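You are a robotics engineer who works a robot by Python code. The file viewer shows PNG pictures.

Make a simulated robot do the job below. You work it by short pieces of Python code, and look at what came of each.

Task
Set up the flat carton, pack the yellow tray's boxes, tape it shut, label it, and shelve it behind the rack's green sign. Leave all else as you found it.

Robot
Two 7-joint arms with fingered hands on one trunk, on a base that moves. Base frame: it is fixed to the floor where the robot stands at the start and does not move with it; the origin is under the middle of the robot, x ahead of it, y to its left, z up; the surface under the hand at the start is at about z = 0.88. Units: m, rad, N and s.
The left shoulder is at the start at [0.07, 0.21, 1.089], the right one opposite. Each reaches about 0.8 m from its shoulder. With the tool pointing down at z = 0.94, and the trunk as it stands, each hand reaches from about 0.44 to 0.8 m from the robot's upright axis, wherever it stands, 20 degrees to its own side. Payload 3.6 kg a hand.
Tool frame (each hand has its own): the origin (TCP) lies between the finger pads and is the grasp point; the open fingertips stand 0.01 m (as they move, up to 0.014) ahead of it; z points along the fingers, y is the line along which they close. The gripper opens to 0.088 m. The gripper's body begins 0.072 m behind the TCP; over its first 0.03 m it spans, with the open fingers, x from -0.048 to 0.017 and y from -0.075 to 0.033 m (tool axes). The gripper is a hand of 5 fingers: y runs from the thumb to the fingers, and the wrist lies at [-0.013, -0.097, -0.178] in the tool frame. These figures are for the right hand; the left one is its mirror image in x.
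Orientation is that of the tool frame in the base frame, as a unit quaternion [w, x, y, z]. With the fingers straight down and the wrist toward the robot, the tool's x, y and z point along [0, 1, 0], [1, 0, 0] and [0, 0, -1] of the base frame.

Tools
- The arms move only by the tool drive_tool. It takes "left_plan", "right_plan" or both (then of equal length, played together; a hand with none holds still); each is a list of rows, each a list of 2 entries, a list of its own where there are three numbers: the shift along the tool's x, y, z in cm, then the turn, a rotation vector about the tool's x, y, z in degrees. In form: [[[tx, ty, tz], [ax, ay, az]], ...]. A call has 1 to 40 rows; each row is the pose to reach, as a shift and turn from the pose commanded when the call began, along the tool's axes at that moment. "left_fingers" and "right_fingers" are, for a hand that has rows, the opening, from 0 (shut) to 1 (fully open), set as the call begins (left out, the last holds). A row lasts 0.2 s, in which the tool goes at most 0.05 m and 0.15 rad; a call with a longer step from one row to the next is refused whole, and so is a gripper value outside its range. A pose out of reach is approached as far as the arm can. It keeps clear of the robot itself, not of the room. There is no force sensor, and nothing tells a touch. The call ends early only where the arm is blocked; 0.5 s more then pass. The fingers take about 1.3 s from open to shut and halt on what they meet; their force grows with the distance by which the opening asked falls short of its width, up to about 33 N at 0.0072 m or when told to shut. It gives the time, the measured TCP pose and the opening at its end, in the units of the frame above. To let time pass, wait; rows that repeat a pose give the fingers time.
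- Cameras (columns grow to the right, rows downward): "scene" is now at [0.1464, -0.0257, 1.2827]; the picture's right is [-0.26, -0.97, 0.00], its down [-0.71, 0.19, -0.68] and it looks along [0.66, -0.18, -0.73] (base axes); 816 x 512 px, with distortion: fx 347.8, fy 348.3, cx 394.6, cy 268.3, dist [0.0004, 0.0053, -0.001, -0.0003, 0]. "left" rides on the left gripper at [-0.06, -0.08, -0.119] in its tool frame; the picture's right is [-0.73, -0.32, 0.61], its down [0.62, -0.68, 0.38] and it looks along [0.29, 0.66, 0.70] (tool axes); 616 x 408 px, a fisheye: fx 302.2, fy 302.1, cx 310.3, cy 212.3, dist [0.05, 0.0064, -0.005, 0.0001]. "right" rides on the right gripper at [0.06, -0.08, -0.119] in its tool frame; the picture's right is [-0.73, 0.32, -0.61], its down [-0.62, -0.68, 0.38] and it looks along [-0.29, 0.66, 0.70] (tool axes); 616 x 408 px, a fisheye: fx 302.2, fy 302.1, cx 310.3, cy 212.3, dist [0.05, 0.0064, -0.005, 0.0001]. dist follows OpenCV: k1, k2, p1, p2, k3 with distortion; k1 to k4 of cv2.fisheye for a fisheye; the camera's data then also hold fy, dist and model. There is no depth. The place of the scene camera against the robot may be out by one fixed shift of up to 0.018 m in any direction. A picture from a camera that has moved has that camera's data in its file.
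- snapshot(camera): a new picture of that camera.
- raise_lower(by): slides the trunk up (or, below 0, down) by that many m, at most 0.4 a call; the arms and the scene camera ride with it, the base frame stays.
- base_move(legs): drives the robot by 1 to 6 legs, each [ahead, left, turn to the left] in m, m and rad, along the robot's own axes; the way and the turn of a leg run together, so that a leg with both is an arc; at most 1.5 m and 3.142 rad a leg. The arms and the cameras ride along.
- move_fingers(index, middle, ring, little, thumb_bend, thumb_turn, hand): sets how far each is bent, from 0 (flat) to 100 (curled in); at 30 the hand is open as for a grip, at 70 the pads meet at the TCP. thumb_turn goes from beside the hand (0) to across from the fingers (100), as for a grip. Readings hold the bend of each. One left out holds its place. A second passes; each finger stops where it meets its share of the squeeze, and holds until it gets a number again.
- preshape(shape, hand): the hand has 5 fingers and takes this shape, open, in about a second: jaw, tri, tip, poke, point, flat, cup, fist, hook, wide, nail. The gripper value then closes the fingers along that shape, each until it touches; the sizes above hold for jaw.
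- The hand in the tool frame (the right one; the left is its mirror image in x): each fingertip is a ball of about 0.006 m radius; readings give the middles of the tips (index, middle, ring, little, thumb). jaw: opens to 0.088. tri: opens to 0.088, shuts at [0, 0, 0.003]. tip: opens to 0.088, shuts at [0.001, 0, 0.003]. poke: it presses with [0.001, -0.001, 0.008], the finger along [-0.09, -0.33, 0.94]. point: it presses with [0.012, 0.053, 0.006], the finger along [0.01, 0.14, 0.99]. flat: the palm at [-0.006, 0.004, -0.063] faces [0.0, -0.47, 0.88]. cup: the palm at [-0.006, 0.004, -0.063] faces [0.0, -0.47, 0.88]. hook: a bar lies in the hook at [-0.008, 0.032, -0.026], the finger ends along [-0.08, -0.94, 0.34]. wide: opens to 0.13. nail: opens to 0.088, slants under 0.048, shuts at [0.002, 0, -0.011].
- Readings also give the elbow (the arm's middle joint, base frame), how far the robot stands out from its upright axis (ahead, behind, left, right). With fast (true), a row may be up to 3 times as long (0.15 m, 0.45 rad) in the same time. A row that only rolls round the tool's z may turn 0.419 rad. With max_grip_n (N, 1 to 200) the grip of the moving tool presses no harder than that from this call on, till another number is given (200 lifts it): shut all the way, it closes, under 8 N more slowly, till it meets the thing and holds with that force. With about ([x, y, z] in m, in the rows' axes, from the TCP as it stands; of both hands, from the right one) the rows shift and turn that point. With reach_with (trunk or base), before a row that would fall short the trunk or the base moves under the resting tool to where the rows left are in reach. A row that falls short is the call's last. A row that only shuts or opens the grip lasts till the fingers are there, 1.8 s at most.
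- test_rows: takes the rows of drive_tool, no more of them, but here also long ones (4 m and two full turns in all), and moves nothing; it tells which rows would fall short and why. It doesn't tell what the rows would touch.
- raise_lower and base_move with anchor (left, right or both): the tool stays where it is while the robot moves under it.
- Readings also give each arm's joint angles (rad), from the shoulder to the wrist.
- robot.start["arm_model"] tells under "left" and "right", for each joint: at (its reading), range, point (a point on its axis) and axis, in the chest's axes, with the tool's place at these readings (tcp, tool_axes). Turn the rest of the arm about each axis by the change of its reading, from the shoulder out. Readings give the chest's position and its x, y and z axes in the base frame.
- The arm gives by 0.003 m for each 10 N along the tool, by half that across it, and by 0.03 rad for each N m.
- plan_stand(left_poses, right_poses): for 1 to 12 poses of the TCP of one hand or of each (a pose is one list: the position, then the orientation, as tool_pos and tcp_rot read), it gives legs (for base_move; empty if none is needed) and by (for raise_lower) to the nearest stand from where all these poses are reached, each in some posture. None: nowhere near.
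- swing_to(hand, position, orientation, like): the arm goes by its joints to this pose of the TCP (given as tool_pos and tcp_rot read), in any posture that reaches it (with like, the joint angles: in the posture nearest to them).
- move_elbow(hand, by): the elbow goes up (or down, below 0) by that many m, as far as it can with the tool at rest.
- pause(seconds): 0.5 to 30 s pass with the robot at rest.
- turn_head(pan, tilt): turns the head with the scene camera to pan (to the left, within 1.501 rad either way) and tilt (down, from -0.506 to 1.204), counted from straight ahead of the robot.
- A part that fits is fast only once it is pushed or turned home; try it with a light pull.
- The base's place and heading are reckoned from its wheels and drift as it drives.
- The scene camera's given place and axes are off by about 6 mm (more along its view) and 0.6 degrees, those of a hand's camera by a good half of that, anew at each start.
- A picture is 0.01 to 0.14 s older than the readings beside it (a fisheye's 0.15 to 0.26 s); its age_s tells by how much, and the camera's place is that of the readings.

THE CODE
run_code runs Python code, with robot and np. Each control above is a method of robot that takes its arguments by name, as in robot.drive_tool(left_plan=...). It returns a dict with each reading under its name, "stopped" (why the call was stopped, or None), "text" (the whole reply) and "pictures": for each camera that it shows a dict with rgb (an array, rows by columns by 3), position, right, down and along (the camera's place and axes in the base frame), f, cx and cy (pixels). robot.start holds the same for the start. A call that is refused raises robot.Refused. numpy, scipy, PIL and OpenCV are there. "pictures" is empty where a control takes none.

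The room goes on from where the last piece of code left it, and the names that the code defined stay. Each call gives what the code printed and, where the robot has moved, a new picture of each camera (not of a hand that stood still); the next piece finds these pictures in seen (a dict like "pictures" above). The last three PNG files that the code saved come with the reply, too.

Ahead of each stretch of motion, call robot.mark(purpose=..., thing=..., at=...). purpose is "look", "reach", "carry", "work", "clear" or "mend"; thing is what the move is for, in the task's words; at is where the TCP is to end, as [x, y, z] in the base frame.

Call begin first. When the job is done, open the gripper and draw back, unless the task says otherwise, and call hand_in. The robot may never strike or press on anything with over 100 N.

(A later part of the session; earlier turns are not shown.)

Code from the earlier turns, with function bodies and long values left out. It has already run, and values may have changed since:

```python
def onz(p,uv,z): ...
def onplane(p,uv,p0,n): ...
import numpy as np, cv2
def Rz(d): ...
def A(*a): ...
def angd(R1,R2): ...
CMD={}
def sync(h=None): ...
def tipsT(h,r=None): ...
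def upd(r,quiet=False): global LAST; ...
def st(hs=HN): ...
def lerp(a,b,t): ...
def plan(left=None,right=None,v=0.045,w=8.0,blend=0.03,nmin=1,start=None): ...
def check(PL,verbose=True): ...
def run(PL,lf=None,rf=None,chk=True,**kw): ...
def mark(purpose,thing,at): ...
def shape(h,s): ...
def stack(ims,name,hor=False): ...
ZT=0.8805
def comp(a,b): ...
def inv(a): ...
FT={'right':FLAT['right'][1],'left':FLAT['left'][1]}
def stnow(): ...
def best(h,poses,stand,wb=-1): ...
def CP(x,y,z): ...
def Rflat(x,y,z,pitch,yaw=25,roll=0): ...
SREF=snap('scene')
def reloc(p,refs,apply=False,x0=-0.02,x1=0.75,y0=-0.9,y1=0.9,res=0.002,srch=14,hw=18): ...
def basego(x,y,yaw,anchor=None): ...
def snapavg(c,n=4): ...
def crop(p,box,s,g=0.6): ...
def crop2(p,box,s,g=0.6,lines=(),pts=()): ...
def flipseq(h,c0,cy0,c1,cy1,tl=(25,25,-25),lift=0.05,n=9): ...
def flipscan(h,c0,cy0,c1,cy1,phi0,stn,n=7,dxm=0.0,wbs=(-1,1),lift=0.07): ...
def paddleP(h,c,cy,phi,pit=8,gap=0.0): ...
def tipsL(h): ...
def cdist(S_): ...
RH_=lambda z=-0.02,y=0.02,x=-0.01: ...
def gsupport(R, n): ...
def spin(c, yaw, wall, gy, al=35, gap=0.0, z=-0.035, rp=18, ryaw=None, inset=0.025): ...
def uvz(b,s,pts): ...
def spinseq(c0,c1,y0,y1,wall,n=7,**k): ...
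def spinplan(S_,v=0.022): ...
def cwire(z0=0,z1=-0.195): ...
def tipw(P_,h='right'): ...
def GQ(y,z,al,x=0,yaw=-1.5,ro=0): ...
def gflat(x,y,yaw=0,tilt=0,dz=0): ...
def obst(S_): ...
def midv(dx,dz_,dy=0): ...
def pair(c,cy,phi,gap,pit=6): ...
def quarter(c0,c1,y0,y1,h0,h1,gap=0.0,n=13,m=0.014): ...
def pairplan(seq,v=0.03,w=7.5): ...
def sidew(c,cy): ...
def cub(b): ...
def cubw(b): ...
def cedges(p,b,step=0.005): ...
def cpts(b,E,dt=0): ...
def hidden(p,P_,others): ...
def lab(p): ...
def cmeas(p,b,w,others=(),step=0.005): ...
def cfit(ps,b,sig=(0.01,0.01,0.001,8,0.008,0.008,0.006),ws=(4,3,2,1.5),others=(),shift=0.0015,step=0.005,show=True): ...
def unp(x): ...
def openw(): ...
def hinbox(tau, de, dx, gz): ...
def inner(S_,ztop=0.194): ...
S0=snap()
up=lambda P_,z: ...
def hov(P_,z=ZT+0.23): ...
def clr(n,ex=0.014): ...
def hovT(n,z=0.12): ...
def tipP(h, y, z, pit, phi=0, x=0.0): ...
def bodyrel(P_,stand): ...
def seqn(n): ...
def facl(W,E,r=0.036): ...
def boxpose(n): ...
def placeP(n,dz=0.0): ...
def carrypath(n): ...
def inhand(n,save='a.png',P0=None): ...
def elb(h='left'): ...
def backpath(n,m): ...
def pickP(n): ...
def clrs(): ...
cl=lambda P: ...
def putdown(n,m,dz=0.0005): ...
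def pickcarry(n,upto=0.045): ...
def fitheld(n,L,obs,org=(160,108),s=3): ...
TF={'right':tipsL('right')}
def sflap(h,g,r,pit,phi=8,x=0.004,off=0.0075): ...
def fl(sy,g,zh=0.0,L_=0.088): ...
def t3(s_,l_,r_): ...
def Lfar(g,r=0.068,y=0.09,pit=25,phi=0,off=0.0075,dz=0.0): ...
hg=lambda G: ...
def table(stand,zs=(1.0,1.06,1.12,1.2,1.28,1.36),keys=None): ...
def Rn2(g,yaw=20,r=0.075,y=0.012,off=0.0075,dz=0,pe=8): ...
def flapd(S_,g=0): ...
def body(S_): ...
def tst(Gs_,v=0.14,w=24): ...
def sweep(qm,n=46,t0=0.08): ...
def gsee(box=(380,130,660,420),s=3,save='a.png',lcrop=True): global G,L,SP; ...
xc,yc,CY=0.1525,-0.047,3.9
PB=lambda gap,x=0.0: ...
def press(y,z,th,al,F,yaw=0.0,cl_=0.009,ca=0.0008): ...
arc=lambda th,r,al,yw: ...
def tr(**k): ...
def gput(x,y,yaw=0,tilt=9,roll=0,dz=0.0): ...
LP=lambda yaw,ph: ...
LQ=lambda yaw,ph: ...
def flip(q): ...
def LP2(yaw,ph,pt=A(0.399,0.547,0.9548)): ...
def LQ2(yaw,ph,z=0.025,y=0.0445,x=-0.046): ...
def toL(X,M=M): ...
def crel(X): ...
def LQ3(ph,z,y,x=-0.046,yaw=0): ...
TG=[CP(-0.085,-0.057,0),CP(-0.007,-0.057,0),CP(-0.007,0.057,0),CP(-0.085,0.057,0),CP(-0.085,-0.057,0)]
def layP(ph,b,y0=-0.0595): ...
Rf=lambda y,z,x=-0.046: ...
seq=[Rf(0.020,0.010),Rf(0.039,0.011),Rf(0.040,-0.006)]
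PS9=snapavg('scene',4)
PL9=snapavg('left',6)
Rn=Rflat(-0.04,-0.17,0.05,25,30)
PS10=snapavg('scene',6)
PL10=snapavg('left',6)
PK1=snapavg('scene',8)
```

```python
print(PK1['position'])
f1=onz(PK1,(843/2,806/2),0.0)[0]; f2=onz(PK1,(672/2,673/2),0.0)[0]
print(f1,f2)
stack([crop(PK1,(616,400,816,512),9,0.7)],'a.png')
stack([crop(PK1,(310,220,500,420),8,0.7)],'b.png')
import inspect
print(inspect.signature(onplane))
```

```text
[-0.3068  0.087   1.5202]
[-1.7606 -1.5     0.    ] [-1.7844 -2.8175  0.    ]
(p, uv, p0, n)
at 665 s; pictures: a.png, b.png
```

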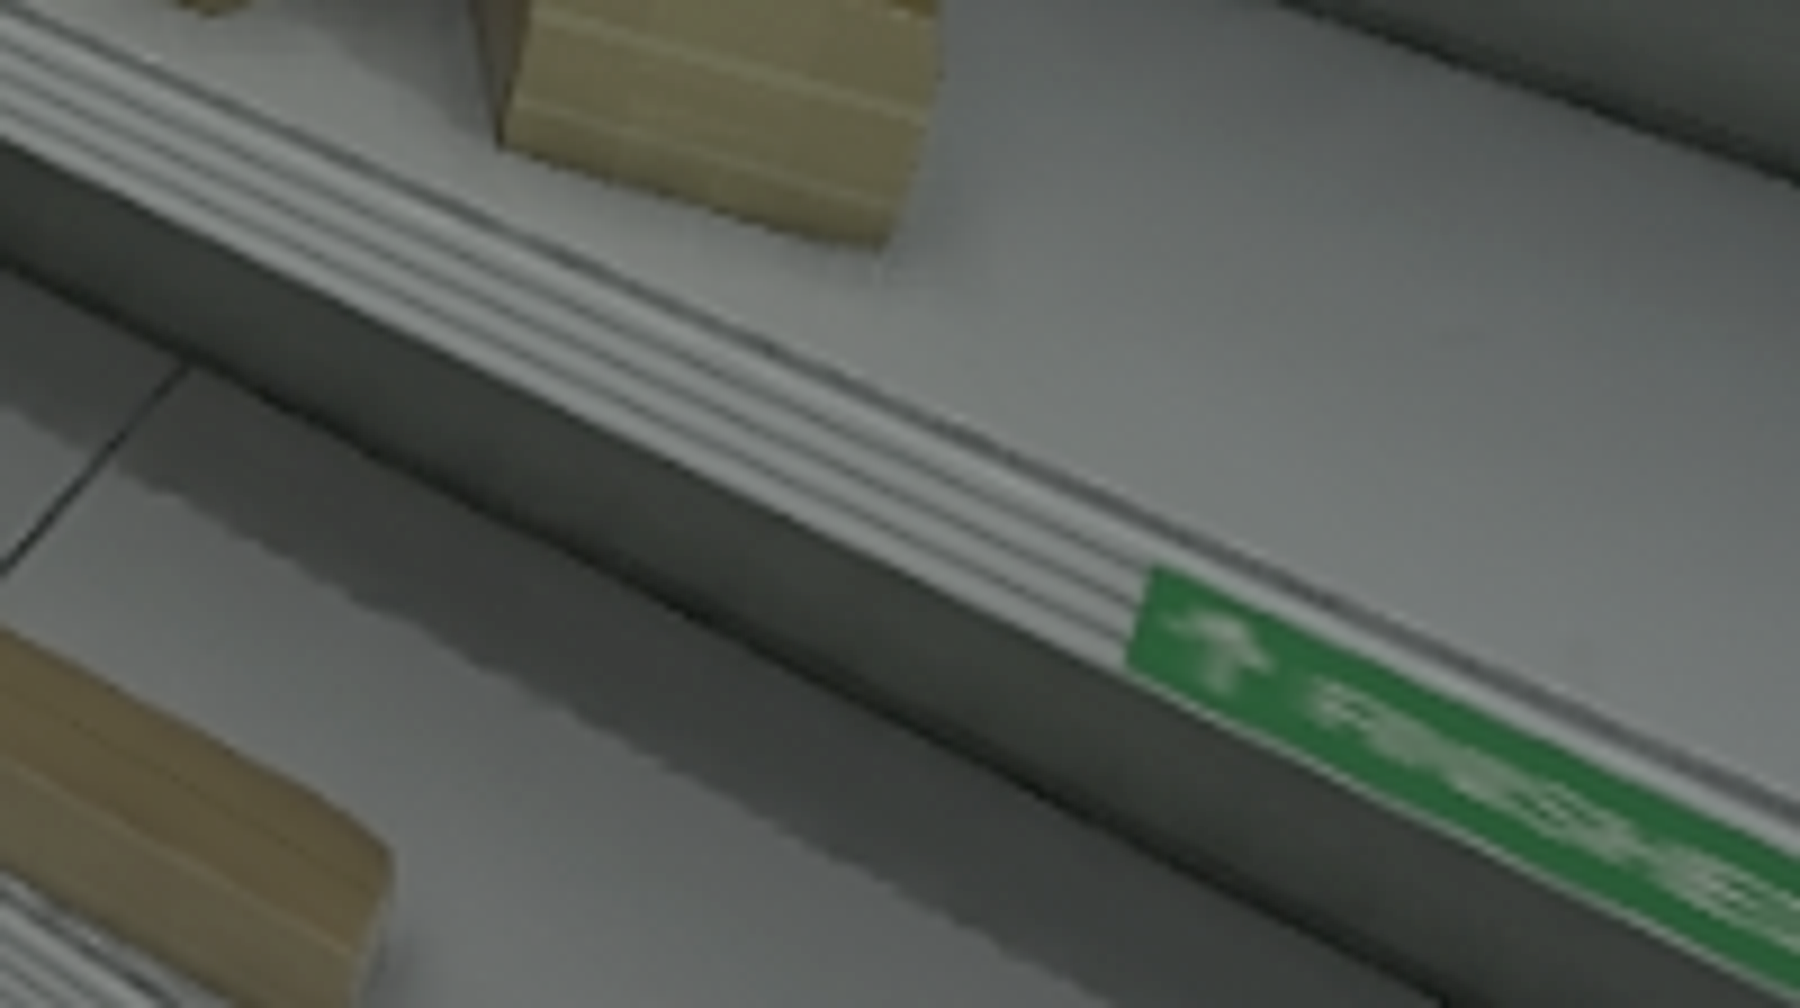

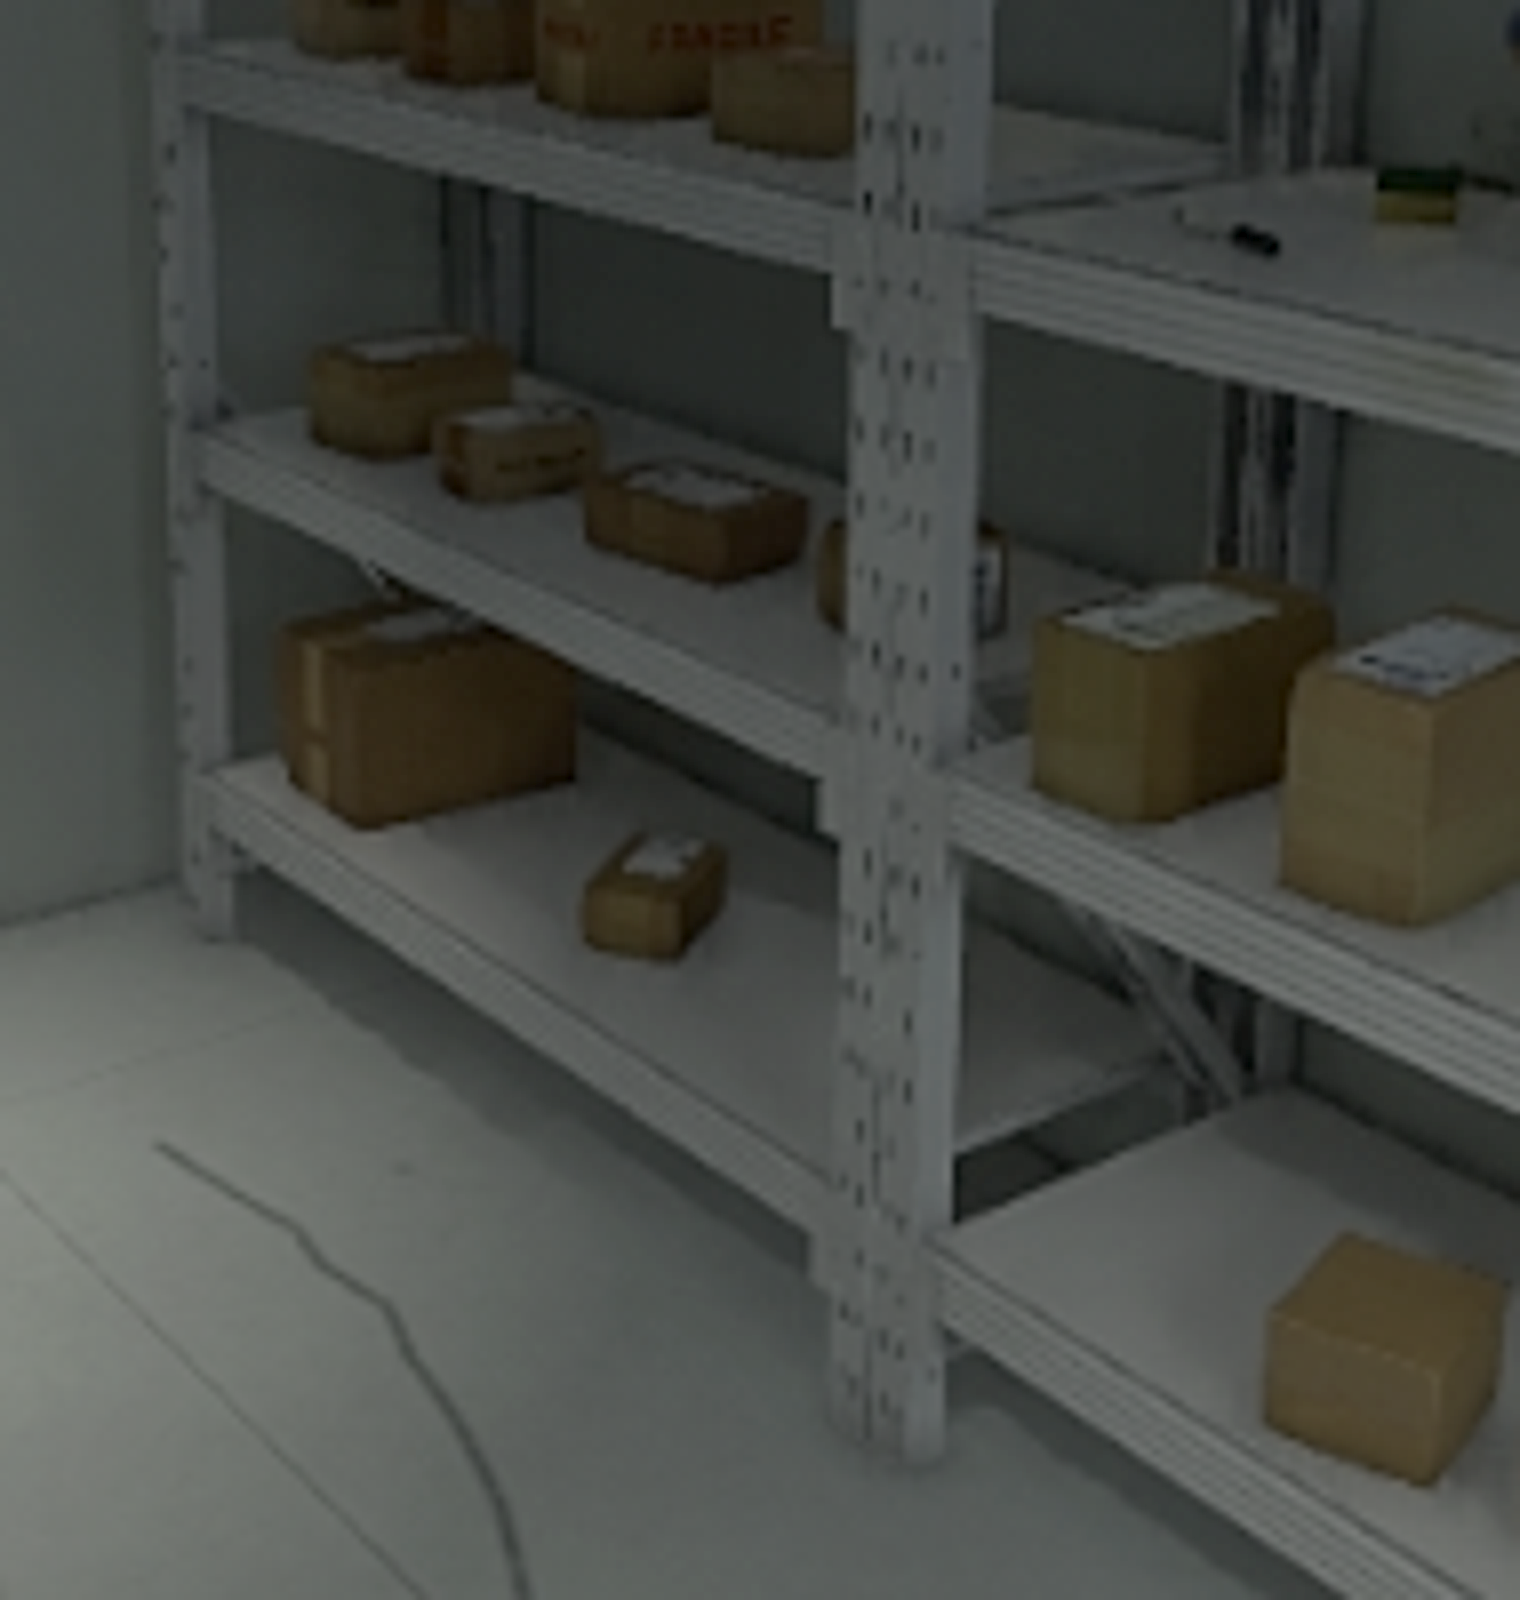

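```python
ub=lambda x,y:(310+x/8,220+y/8); ua=lambda x,y:(616+x/9,400+y/9)
f1=onz(PK1,ub(905,1470),0.0)[0]; f2=onz(PK1,ub(203,940),0.0)[0]; print(f1,f2)
XF=f1[0]
def onx(p,uv,x): return np.round(np.ravel(onplane(p,uv,A(x,0,0),A(1,0,0))),3)
for nm,uv in [('sh1 top',ub(935,1250)),('sh2 top',ub(950,785)),('sh2 bot',ub(950,843)),('sh3 top',ub(978,250)),('sh3 bot',ub(978,312)),
              ('sh2 top R',ua(0,30)),('sh2 bot R',ua(0,135)),('sign TL',ua(1152,565)),('sign BL',ua(1122,668)),('sign T R',ua(1800,858)),('sh3 top R',(816,670/2)),('sh3 bot R',(816,716/2)),('sh4 bot R',(816,345/2))]:
    print(nm,onx(PK1,uv,XF))
for z in (0.65,0.68,0.71):
    print(z,'back',np.round(onz(PK1,ua(1800,185),z),3),np.round(onz(PK1,ua(1280,0),z),3),'front',np.round(onz(PK1,ua(1800,825),z),3),'box',np.round(onz(PK1,ua(885,248),z),3),np.round(onz(PK1,ua(500,145),z),3))
```

```text
[-1.7641 -1.4868  0.    ] [-1.7687 -2.8007  0.    ]
sh1 top [-1.764 -1.458  0.23 ]
sh2 top [-1.764 -1.459  0.653]
sh2 bot [-1.764 -1.457  0.603]
sh3 top [-1.764 -1.448  1.097]
sh3 bot [-1.764 -1.445  1.049]
sh2 top R [-1.764 -0.348  0.654]
sh2 bot R [-1.764 -0.341  0.604]
sign TL [-1.764  0.021  0.651]
sign BL [-1.764  0.022  0.607]
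sign T R [-1.764  0.164  0.653]
sh3 top R [-1.764  0.078  1.114]
sh3 bot R [-1.764  0.09   1.05 ]
sh4 bot R [-1.764 -0.008  1.543]
0.65 back [[-2.265  0.137  0.65 ]] [[-2.269 -0.013  0.65 ]] front [[-1.787  0.164  0.65 ]] box [[-1.905 -0.076  0.65 ]] [[-1.857 -0.19   0.65 ]]
0.68 back [[-2.198  0.135  0.68 ]] [[-2.202 -0.009  0.68 ]] front [[-1.736  0.161  0.68 ]] box [[-1.85  -0.071  0.68 ]] [[-1.803 -0.18   0.68 ]]
0.71 back [[-2.13   0.133  0.71 ]] [[-2.134 -0.006  0.71 ]] front [[-1.685  0.158  0.71 ]] box [[-1.795 -0.065  0.71 ]] [[-1.75  -0.171  0.71 ]]
at 665 s; pictures: none, as the robot has not moved
```

```python
cyc=CY+1.5
for d in (0.46,0.50,0.54,0.58):
    sx,sy=xc-d*np.cos(np.radians(cyc)),yc-d*np.sin(np.radians(cyc))
    for phi in (45,55,65,75):
        c=CP(0.012,0,0)*A(1,1,0)+A(0,0,ZT+0.04)
        out=[]
        for h,P in zip(('left','right'),pair(c,cyc,phi,0.0,3)):
            rs=[best(h,[P],(sx,sy,cyc,1.283),wb) for wb in (-1,1)]
            r=max(rs,key=lambda r:r[1][0]); out.append((np.round([x[1][0] for x in rs],2),np.round(r[0][0],2),np.round(r[2][0],2)))
        print(d,phi,out[0],out[1][0])
```

```text
0.46 45 (array([0.25, 0.22]), array([-0.19,  0.26, -0.18,  2.26,  0.5 , -1.16,  1.71]), array([-0.29,  0.2 ,  0.99])) [0.25 0.23]
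0.46 55 (array([0.26, 0.2 ]), array([-0.31,  0.26, -0.19,  2.25,  0.48, -0.88,  1.57]), array([-0.33,  0.19,  0.99])) [0.26 0.21]
0.46 65 (array([0.32, 0.32]), array([-0.41,  0.25, -0.19,  2.19,  0.54, -0.59,  1.38]), array([-0.36,  0.19,  1.  ])) [0.33 0.33]
0.46 75 (array([0.43, 0.43]), array([-0.46,  0.25, -0.2 ,  2.09,  0.82, -0.33,  0.98]), array([-0.37,  0.18,  1.  ])) [0.43 0.43]
0.5 45 (array([0.38, 0.26]), array([ 0.02,  0.48, -0.37,  2.14,  0.54, -1.04,  1.94]), array([-0.28,  0.26,  1.01])) [0.38 0.27]
0.5 55 (array([0.38, 0.23]), array([-0.18,  0.25, -0.2 ,  2.14,  0.51, -0.9 ,  1.57]), array([-0.33,  0.19,  0.98])) [0.38 0.24]
0.5 65 (array([0.42, 0.41]), array([-0.27,  0.25, -0.2 ,  2.09,  0.55, -0.63,  1.39]), array([-0.36,  0.19,  0.99])) [0.42 0.42]
0.5 75 (array([0.52, 0.52]), array([-0.29,  0.35, -0.3 ,  2.  ,  0.58, -0.28,  1.33]), array([-0.36,  0.21,  1.  ])) [0.52 0.52]
0.54 45 (array([0.51, 0.32]), array([ 0.28,  0.66, -0.62,  2.  ,  0.59, -0.89,  2.16]), array([-0.26,  0.3 ,  1.05])) [0.51 0.33]
0.54 55 (array([0.5 , 0.26]), array([-0.01,  0.35, -0.3 ,  2.01,  0.52, -0.85,  1.7 ]), array([-0.32,  0.22,  0.99])) [0.5  0.26]
0.54 65 (array([0.54, 0.37]), array([-0.1 ,  0.35, -0.3 ,  1.97,  0.51, -0.58,  1.57]), array([-0.35,  0.21,  0.99])) [0.54 0.37]
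0.54 75 (array([0.62, 0.62]), array([-0.16,  0.34, -0.31,  1.89,  0.64, -0.31,  1.32]), array([-0.36,  0.21,  0.99])) [0.62 0.62]
0.58 45 (array([0.65, 0.39]), array([ 0.6 ,  0.77, -0.97,  1.85,  0.65, -0.72,  2.35]), array([-0.25,  0.32,  1.1 ])) [0.66 0.4 ]
0.58 55 (array([0.64, 0.29]), array([ 0.21,  0.53, -0.53,  1.87,  0.53, -0.72,  1.95]), array([-0.31,  0.27,  1.02])) [0.64 0.3 ]
0.58 65 (array([0.67, 0.37]), array([ 0.07,  0.43, -0.42,  1.85,  0.49, -0.53,  1.72]), array([-0.34,  0.24,  1.  ])) [0.67 0.38]
0.58 75 (array([0.75, 0.66]), array([ 0.01,  0.42, -0.44,  1.77,  0.48, -0.26,  1.59]), array([-0.36,  0.23,  1.  ])) [0.75 0.66]
at 665 s; pictures: none, as the robot has not moved
```

```python
d=0.53; sx,sy=xc-d*np.cos(np.radians(cyc)),yc-d*np.sin(np.radians(cyc))
print(sx,sy,cyc)
s0=stnow()
for s in (0.33,0.66,1.0):
    C1=(A(s0[0]+(sx-s0[0])*s,s0[1]+(sy-s0[1])*s,0),Rz(s0[2]+(cyc-s0[2])*s)); T_=comp(C1,inv((A(s0[0],s0[1],0),Rz(s0[2]))))
    print(s,[np.round(T_[0]+T_[1]@tipsT(h)[np.argmin(tipsT(h)[:,2])],3) for h in ('left','right')])
mark('reach','carton',CP(0,0.14,-0.05))
upd(robot.turn_head(pan=0.0,tilt=0.72))
basego(sx,sy,cyc)
PS11=snapavg('scene',6)
print(reloc(PS11,[SREF,S0],apply=False))
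st()
stack([crop2(PS11,(0,0,816,512),2,0.7,lines=cwire(0,-0.102))],'a.png')
```

```text
-0.3751478412396324 -0.09687740605881259 5.4
0.33 [array([0.065, 0.12 , 1.022]), array([ 0.189, -0.198,  1.035])]
0.66 [array([0.014, 0.118, 1.022]), array([ 0.218, -0.157,  1.035])]
1.0 [array([-0.065,  0.107,  1.022]), array([ 0.206, -0.102,  1.035])]
stand [-0.376 -0.1    5.653  1.281]
reloc n 676 inl 364 d mm [-0.9  7.6] deg -0.0 rms 1.29 span [-0.01 -0.7 ] [0.69 0.84]
[-0.0009  0.0076 -0.0032]
left p [-0.0643  0.1031  1.0311] err mm [0. 0. 0.] deg [0. 0. 0.] w 0.0211 bend [51.0, 50.0, 45.0, 45.0, 73.0, 100.0] 
   q [-0.906, 0.803, 0.106, 2.506, 0.021, 0.023, 0.532] elbow [-0.497  0.321  1.13 ]
right p [ 0.1808 -0.1907  1.0135] err mm [0. 0. 0.] deg [0. 0. 0.] w 0.0004 bend [2.0, 0.0, 1.0, 0.0, 32.0, 0.0] 
   q [1.836, 0.693, -2.3, 1.529, -0.545, 0.571, 1.963] elbow [-0.031 -0.458  1.329]
chest [-0.3758 -0.1005  1.2811] t 670.0
at 670 s; pictures: scene, right, left, a.png
```

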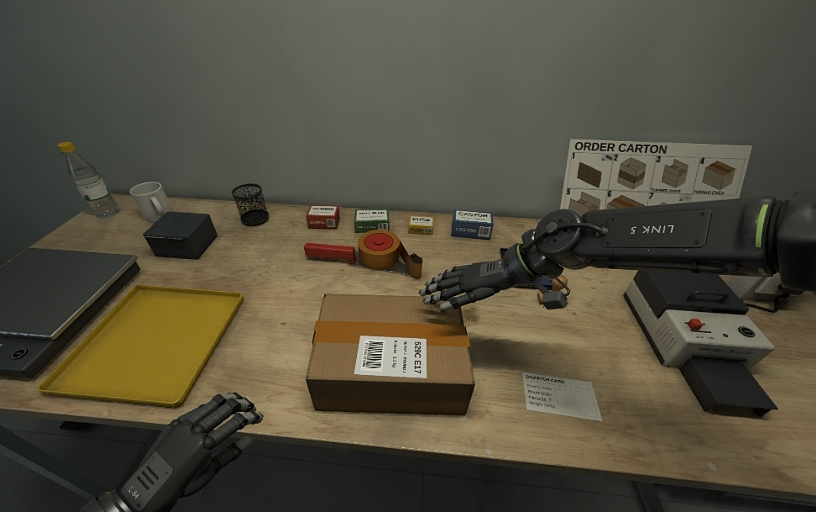

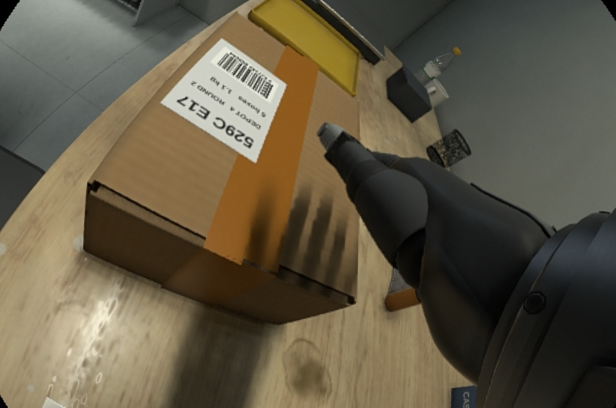

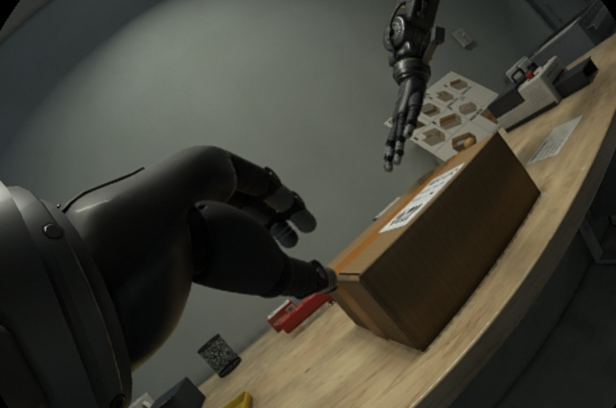

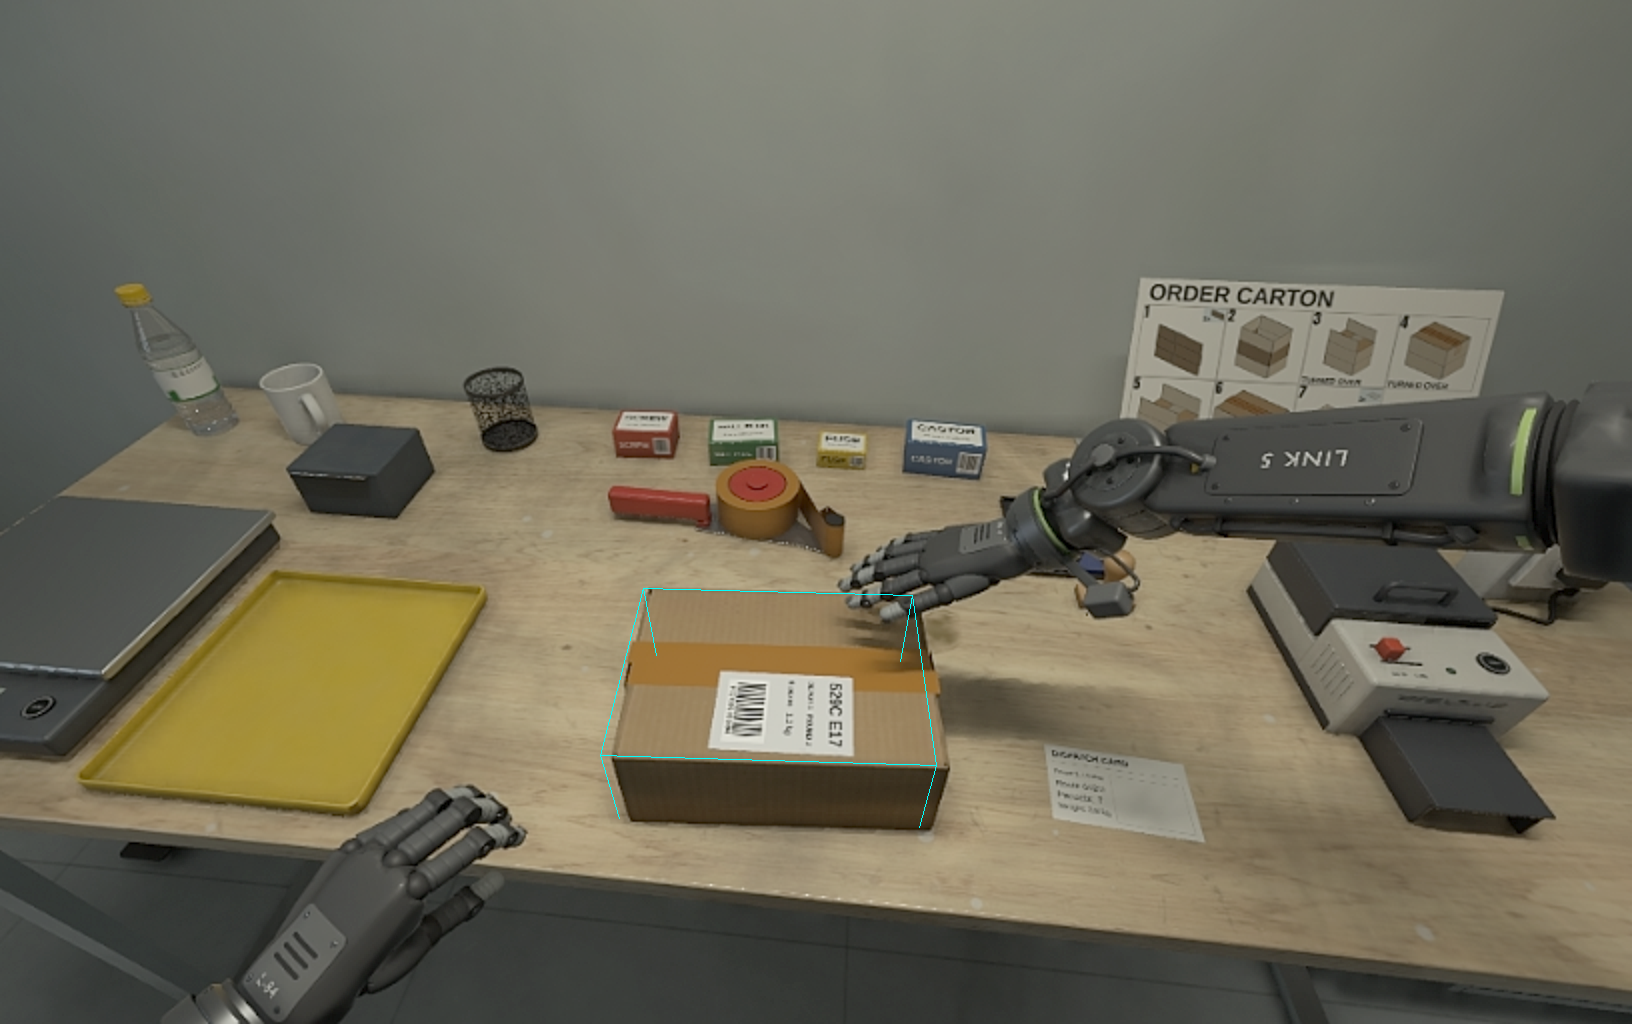

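```python
reloc(PS11,[SREF,S0],apply=True); sync('left'); sync('right')
PS11=snapavg('scene',6); PR11=snapavg('right',6); PL11=snapavg('left',6)
stack([crop2(PS11,(280,275,500,430),8,0.7,lines=cwire(0,-0.102))],'a.png')
stack([crop2(PR11,(60,130,400,350),5,0.55,lines=cwire(0,-0.102))],'b.png')
stack([crop2(PL11,(310,110,560,370),5,0.55,lines=cwire(0,-0.102))],'c.png')
```

```text
reloc n 676 inl 364 d mm [-0.9  7.6] deg -0.0 rms 1.29 span [-0.01 -0.7 ] [0.69 0.84]
at 670 s; pictures: a.png, b.png, c.png
```

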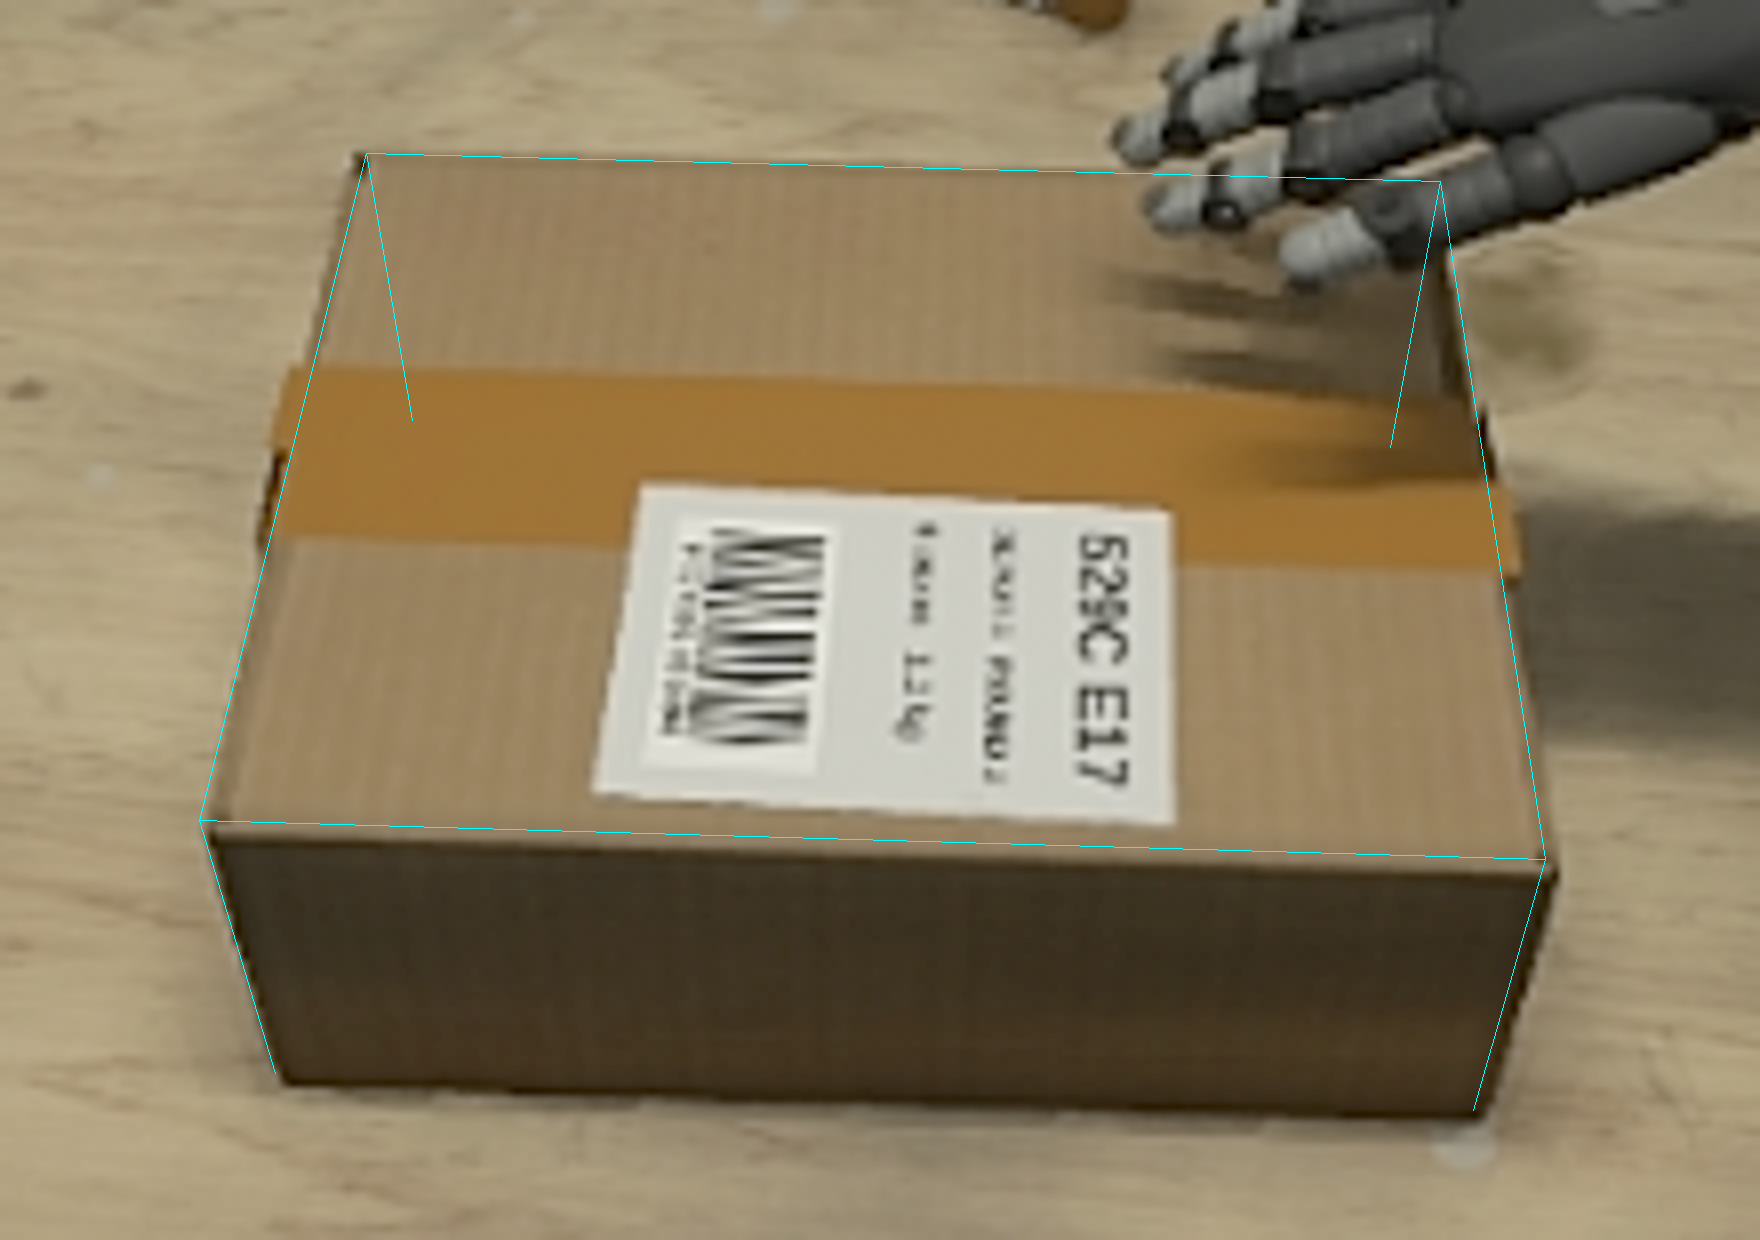

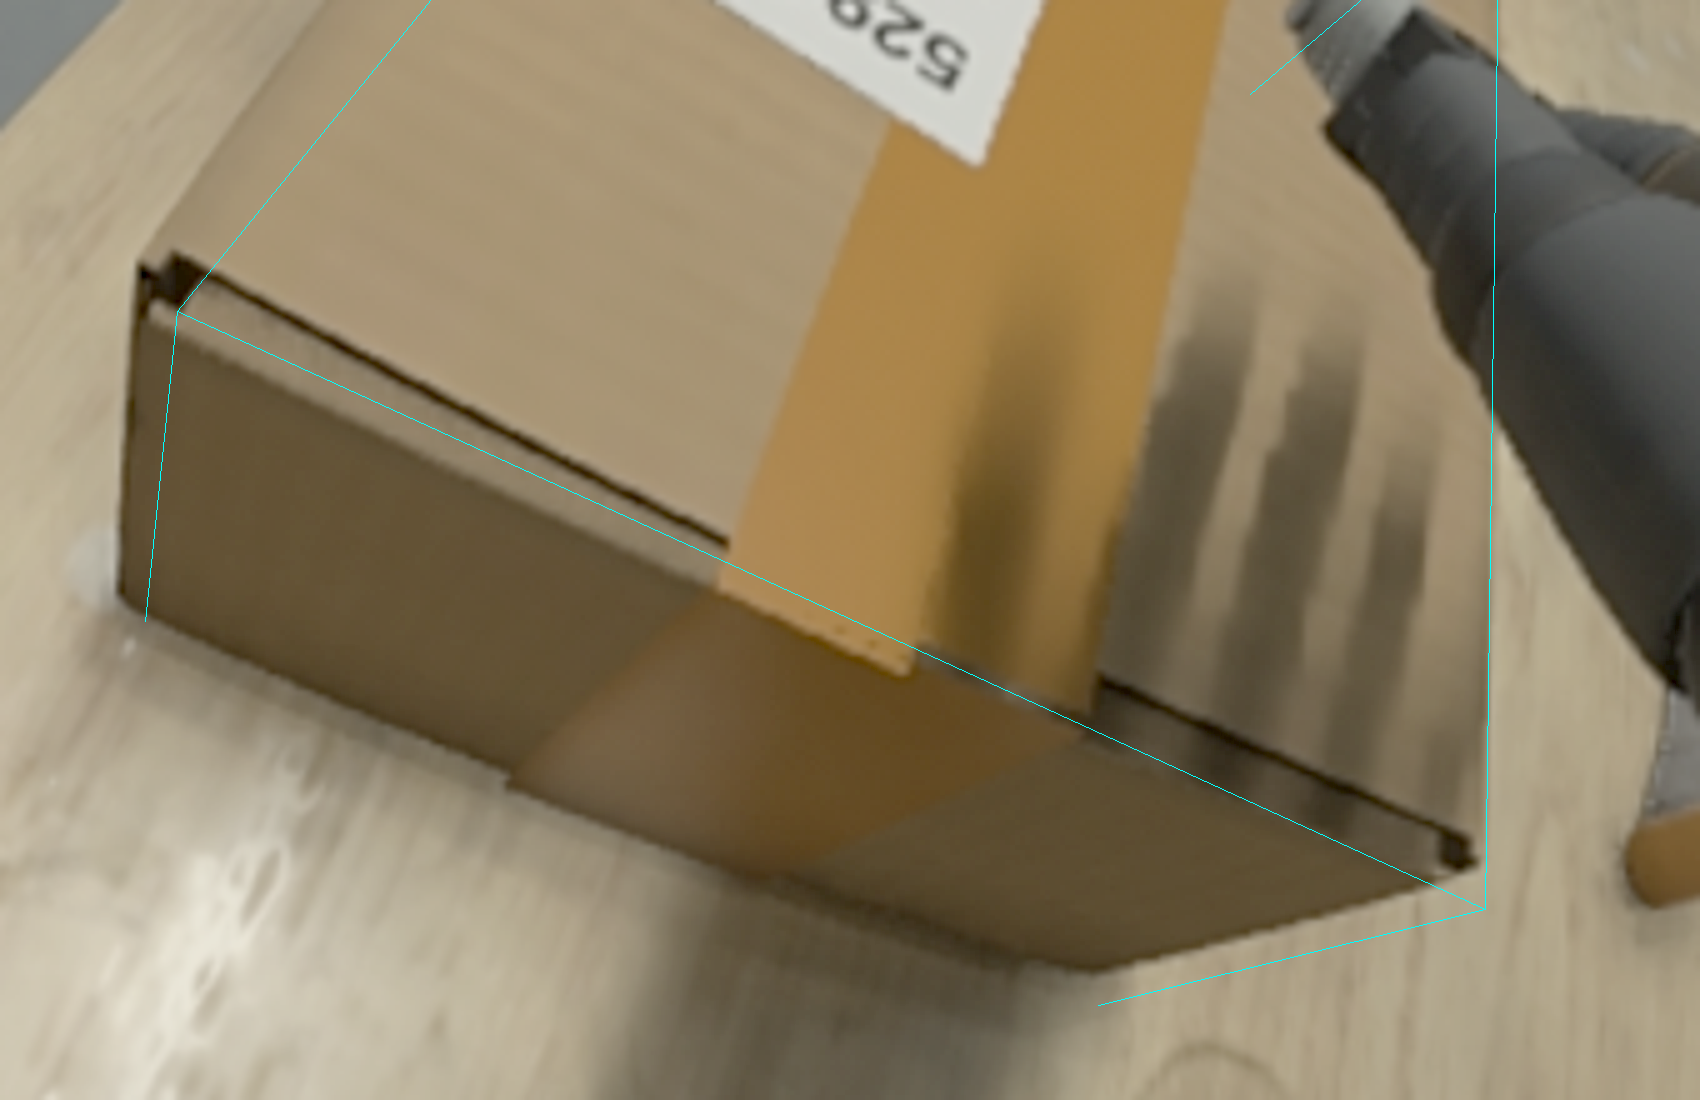

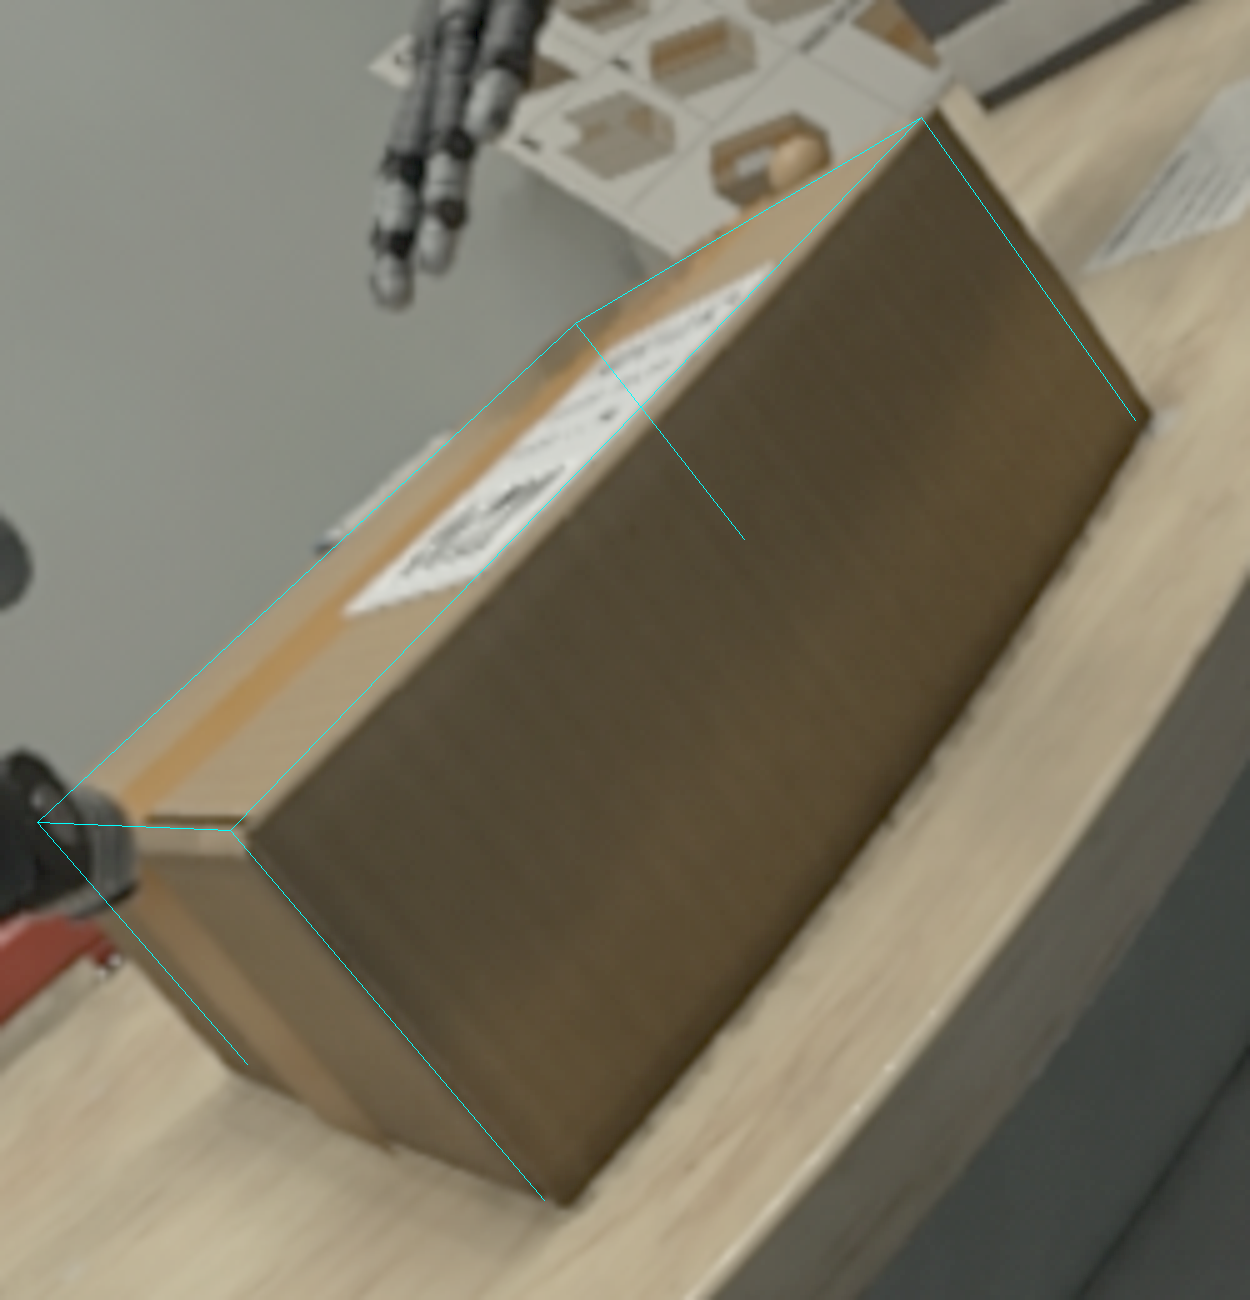

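```python
CC=CP(-0.002,0,0)*A(1,1,0); cyc=CY+1.3
PHI=68; PIT=4
def cpt(dx=0.014,z=0.039): return CC+Rz(cyc)@A(dx,0,0)+A(0,0,ZT+z)
Lc,Rc=pair(cpt(),cyc,PHI,0.006,PIT)
for h,P in (('left',Lc),('right',Rc)):
    s=1 if h=='right' else -1
    print(h,np.round([crel(P[0]+P[1]@t)+A(0,0,0.102) for t in list(TF[h])+[A(-0.006*s,0.004,-0.063),A(-0.013*s,-0.097,-0.178),A(0.06*s,-0.08,-0.119)]],3))
Lp,Rp=pair(cpt(),cyc,PHI,0.03,PIT)
Lv,Rv=pair(cpt(-0.03,0.075),cyc,PHI,0.05,PIT+10)
Rv=lerp(CMD['right'],pair(cpt(0.02,0.14),cyc,PHI,0.06,PIT)[1],0.75)
print(angd(CMD['left'][1],Lp[1]),angd(CMD['right'][1],Rp[1]))
PL=plan(left=[Lv,Lp],right=[Rv,Rp],v=0.035,w=7.5)
print(check(PL))
for a,b in zip(PL['left'],PL['right']):
    print(np.round(crel(a[0]+a[1]@FT['left']),3),np.round(crel(b[0]+b[1]@FT['right']),3),np.round(crel(b[0]+b[1]@TF['right'][4]),3),np.round(crel(b[0]+b[1]@A(0.06,-0.08,-0.119)),3))
```

```text
left [[ 0.009  0.138  0.059]
 [ 0.008  0.138  0.039]
 [-0.006  0.138  0.025]
 [-0.033  0.14   0.017]
 [-0.019  0.142  0.097]
 [-0.08   0.144  0.078]
 [-0.213  0.205  0.124]
 [-0.148  0.16   0.177]]
right [[ 0.015 -0.137  0.059]
 [ 0.015 -0.138  0.039]
 [ 0.    -0.138  0.025]
 [-0.026 -0.141  0.017]
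 [-0.013 -0.143  0.097]
 [-0.073 -0.148  0.078]
 [-0.203 -0.215  0.124]
 [-0.14  -0.166  0.177]]
102.15027454478953 132.62729531738034
20 rows: every row is in reach
True
[-0.155  0.159  0.123] [ 0.05  -0.057  0.055] [-0.002 -0.087  0.077] [-0.062 -0.208  0.146]
[-0.145  0.163  0.119] [ 0.054 -0.062  0.06 ] [ 0.001 -0.088  0.083] [-0.065 -0.21   0.148]
[-0.134  0.168  0.113] [ 0.059 -0.068  0.065] [ 0.005 -0.091  0.089] [-0.068 -0.211  0.15 ]
[-0.124  0.172  0.106] [ 0.063 -0.074  0.069] [ 0.008 -0.095  0.095] [-0.071 -0.212  0.152]
[-0.113  0.177  0.099] [ 0.067 -0.082  0.072] [ 0.012 -0.1    0.1  ] [-0.075 -0.214  0.153]
[-0.104  0.18   0.09 ] [ 0.069 -0.09   0.074] [ 0.015 -0.105  0.104] [-0.078 -0.215  0.155]
[-0.094  0.184  0.081] [ 0.072 -0.098  0.075] [ 0.017 -0.111  0.107] [-0.082 -0.216  0.156]
[-0.086  0.187  0.072] [ 0.073 -0.107  0.076] [ 0.02  -0.118  0.11 ] [-0.086 -0.217  0.158]
[-0.078  0.189  0.062] [ 0.074 -0.116  0.075] [ 0.021 -0.125  0.112] [-0.089 -0.218  0.159]
[-0.07   0.19   0.051] [ 0.073 -0.126  0.074] [ 0.023 -0.132  0.113] [-0.093 -0.219  0.161]
[-0.064  0.191  0.04 ] [ 0.072 -0.135  0.072] [ 0.023 -0.14   0.114] [-0.098 -0.219  0.162]
[-0.057  0.191  0.029] [ 0.069 -0.144  0.069] [ 0.022 -0.147  0.113] [-0.102 -0.22   0.164]
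[-0.052  0.191  0.018] [ 0.066 -0.152  0.066] [ 0.021 -0.155  0.112] [-0.106 -0.22   0.165]
[-0.047  0.189  0.007] [ 0.061 -0.16   0.061] [ 0.019 -0.163  0.11 ] [-0.11  -0.22   0.166]
[-0.043  0.187 -0.004] [ 0.055 -0.164  0.046] [ 0.015 -0.167  0.097] [-0.116 -0.217  0.156]
[-0.039  0.184 -0.015] [ 0.047 -0.165  0.021] [ 0.01  -0.168  0.074] [-0.121 -0.211  0.137]
[-0.03   0.178 -0.031] [ 0.038 -0.165 -0.006] [ 0.004 -0.168  0.049] [-0.127 -0.205  0.117]
[-0.012  0.17  -0.046] [ 0.028 -0.163 -0.032] [-0.003 -0.168  0.024] [-0.133 -0.198  0.097]
[ 0.001  0.164 -0.057] [ 0.02  -0.162 -0.052] [-0.009 -0.167  0.005] [-0.137 -0.193  0.083]
[ 0.008  0.161 -0.063] [ 0.016 -0.161 -0.063] [-0.012 -0.167 -0.005] [-0.14  -0.19   0.075]
at 670 s; pictures: scene
```

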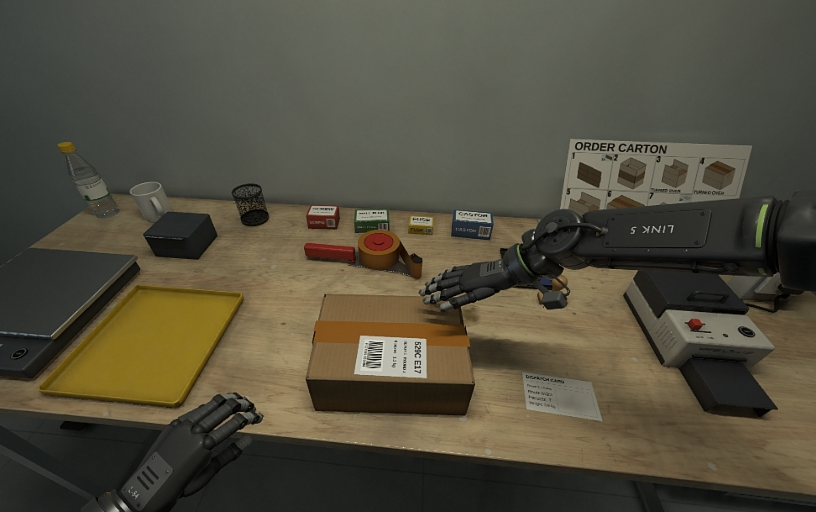

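```python
mark('reach','carton',Lc[0])
shape('left','flat')
PL=plan(left=[Lv,Lp],right=[Rv,Rp],v=0.035,w=7.5)
run(PL)
st()
for h in ('left','right'): print(h,np.round([crel(t)+A(0,0,0.102) for t in tipsT(h)],4).tolist())
PS12=snapavg('scene',4)
stack([crop2(PS12,(220,260,570,480),5,0.7,lines=cwire(0,-0.102))],'a.png')
```

```text
left p [0.0875 0.0575 0.9556] err mm [-1.4 -1.1 -0.4] deg [0.2 0.1 0.1] w 0.0 bend [0.0, 0.0, 0.0, 0.0, 70.0, 0.0] 
   q [-0.164, 0.443, -0.267, 1.983, 0.679, -0.464, 1.442] elbow [-0.359  0.246  1.   ]
right p [ 0.11   -0.1635  0.9555] err mm [ 1.  -1.2 -0.5] deg [0.  0.  0.3] w 0.0004 bend [1.0, 0.0, 1.0, 0.0, 32.0, 0.0] 
   q [0.026, 0.799, -0.637, 1.979, -0.017, -0.305, 2.461] elbow [-0.239 -0.499  1.055]
chest [-0.3765 -0.0949  1.2812] t 676.3
left [[0.0056, 0.1612, 0.0602], [0.0069, 0.1617, 0.0384], [-0.0081, 0.1615, 0.0241], [-0.0342, 0.1625, 0.0151], [-0.0209, 0.1651, 0.0976]]
right [[0.0138, -0.159, 0.0601], [0.0171, -0.1626, 0.0381], [0.0022, -0.1633, 0.0252], [-0.0245, -0.1663, 0.0162], [-0.0096, -0.1685, 0.0963]]
Traceback (most recent call last):
  File "code387", line 7, in <module>
    PS12=snapavg('scene',4)
  File "code125", line 2, in snapavg
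    ps=[snap(c) for _ in range(n)]; p=dict(ps[0]); p['rgb']=np.clip(np.mean([x['rgb'] for x in ps],0),0,255).astype(np.uint8); return p
        ~~~~^^^
  File "code10", line 8, in cam
    q=corr(p,name,CAL,r['robot x, y, heading'][2]); q['position']=toT(q['position'])
  File "code9", line 43, in corr
    q=dict(p); R=Rc(p); c=cal[cam]
                 ~~^^^
TypeError: 'tuple' object is not callable
at 676 s; pictures: scene, right, left
```

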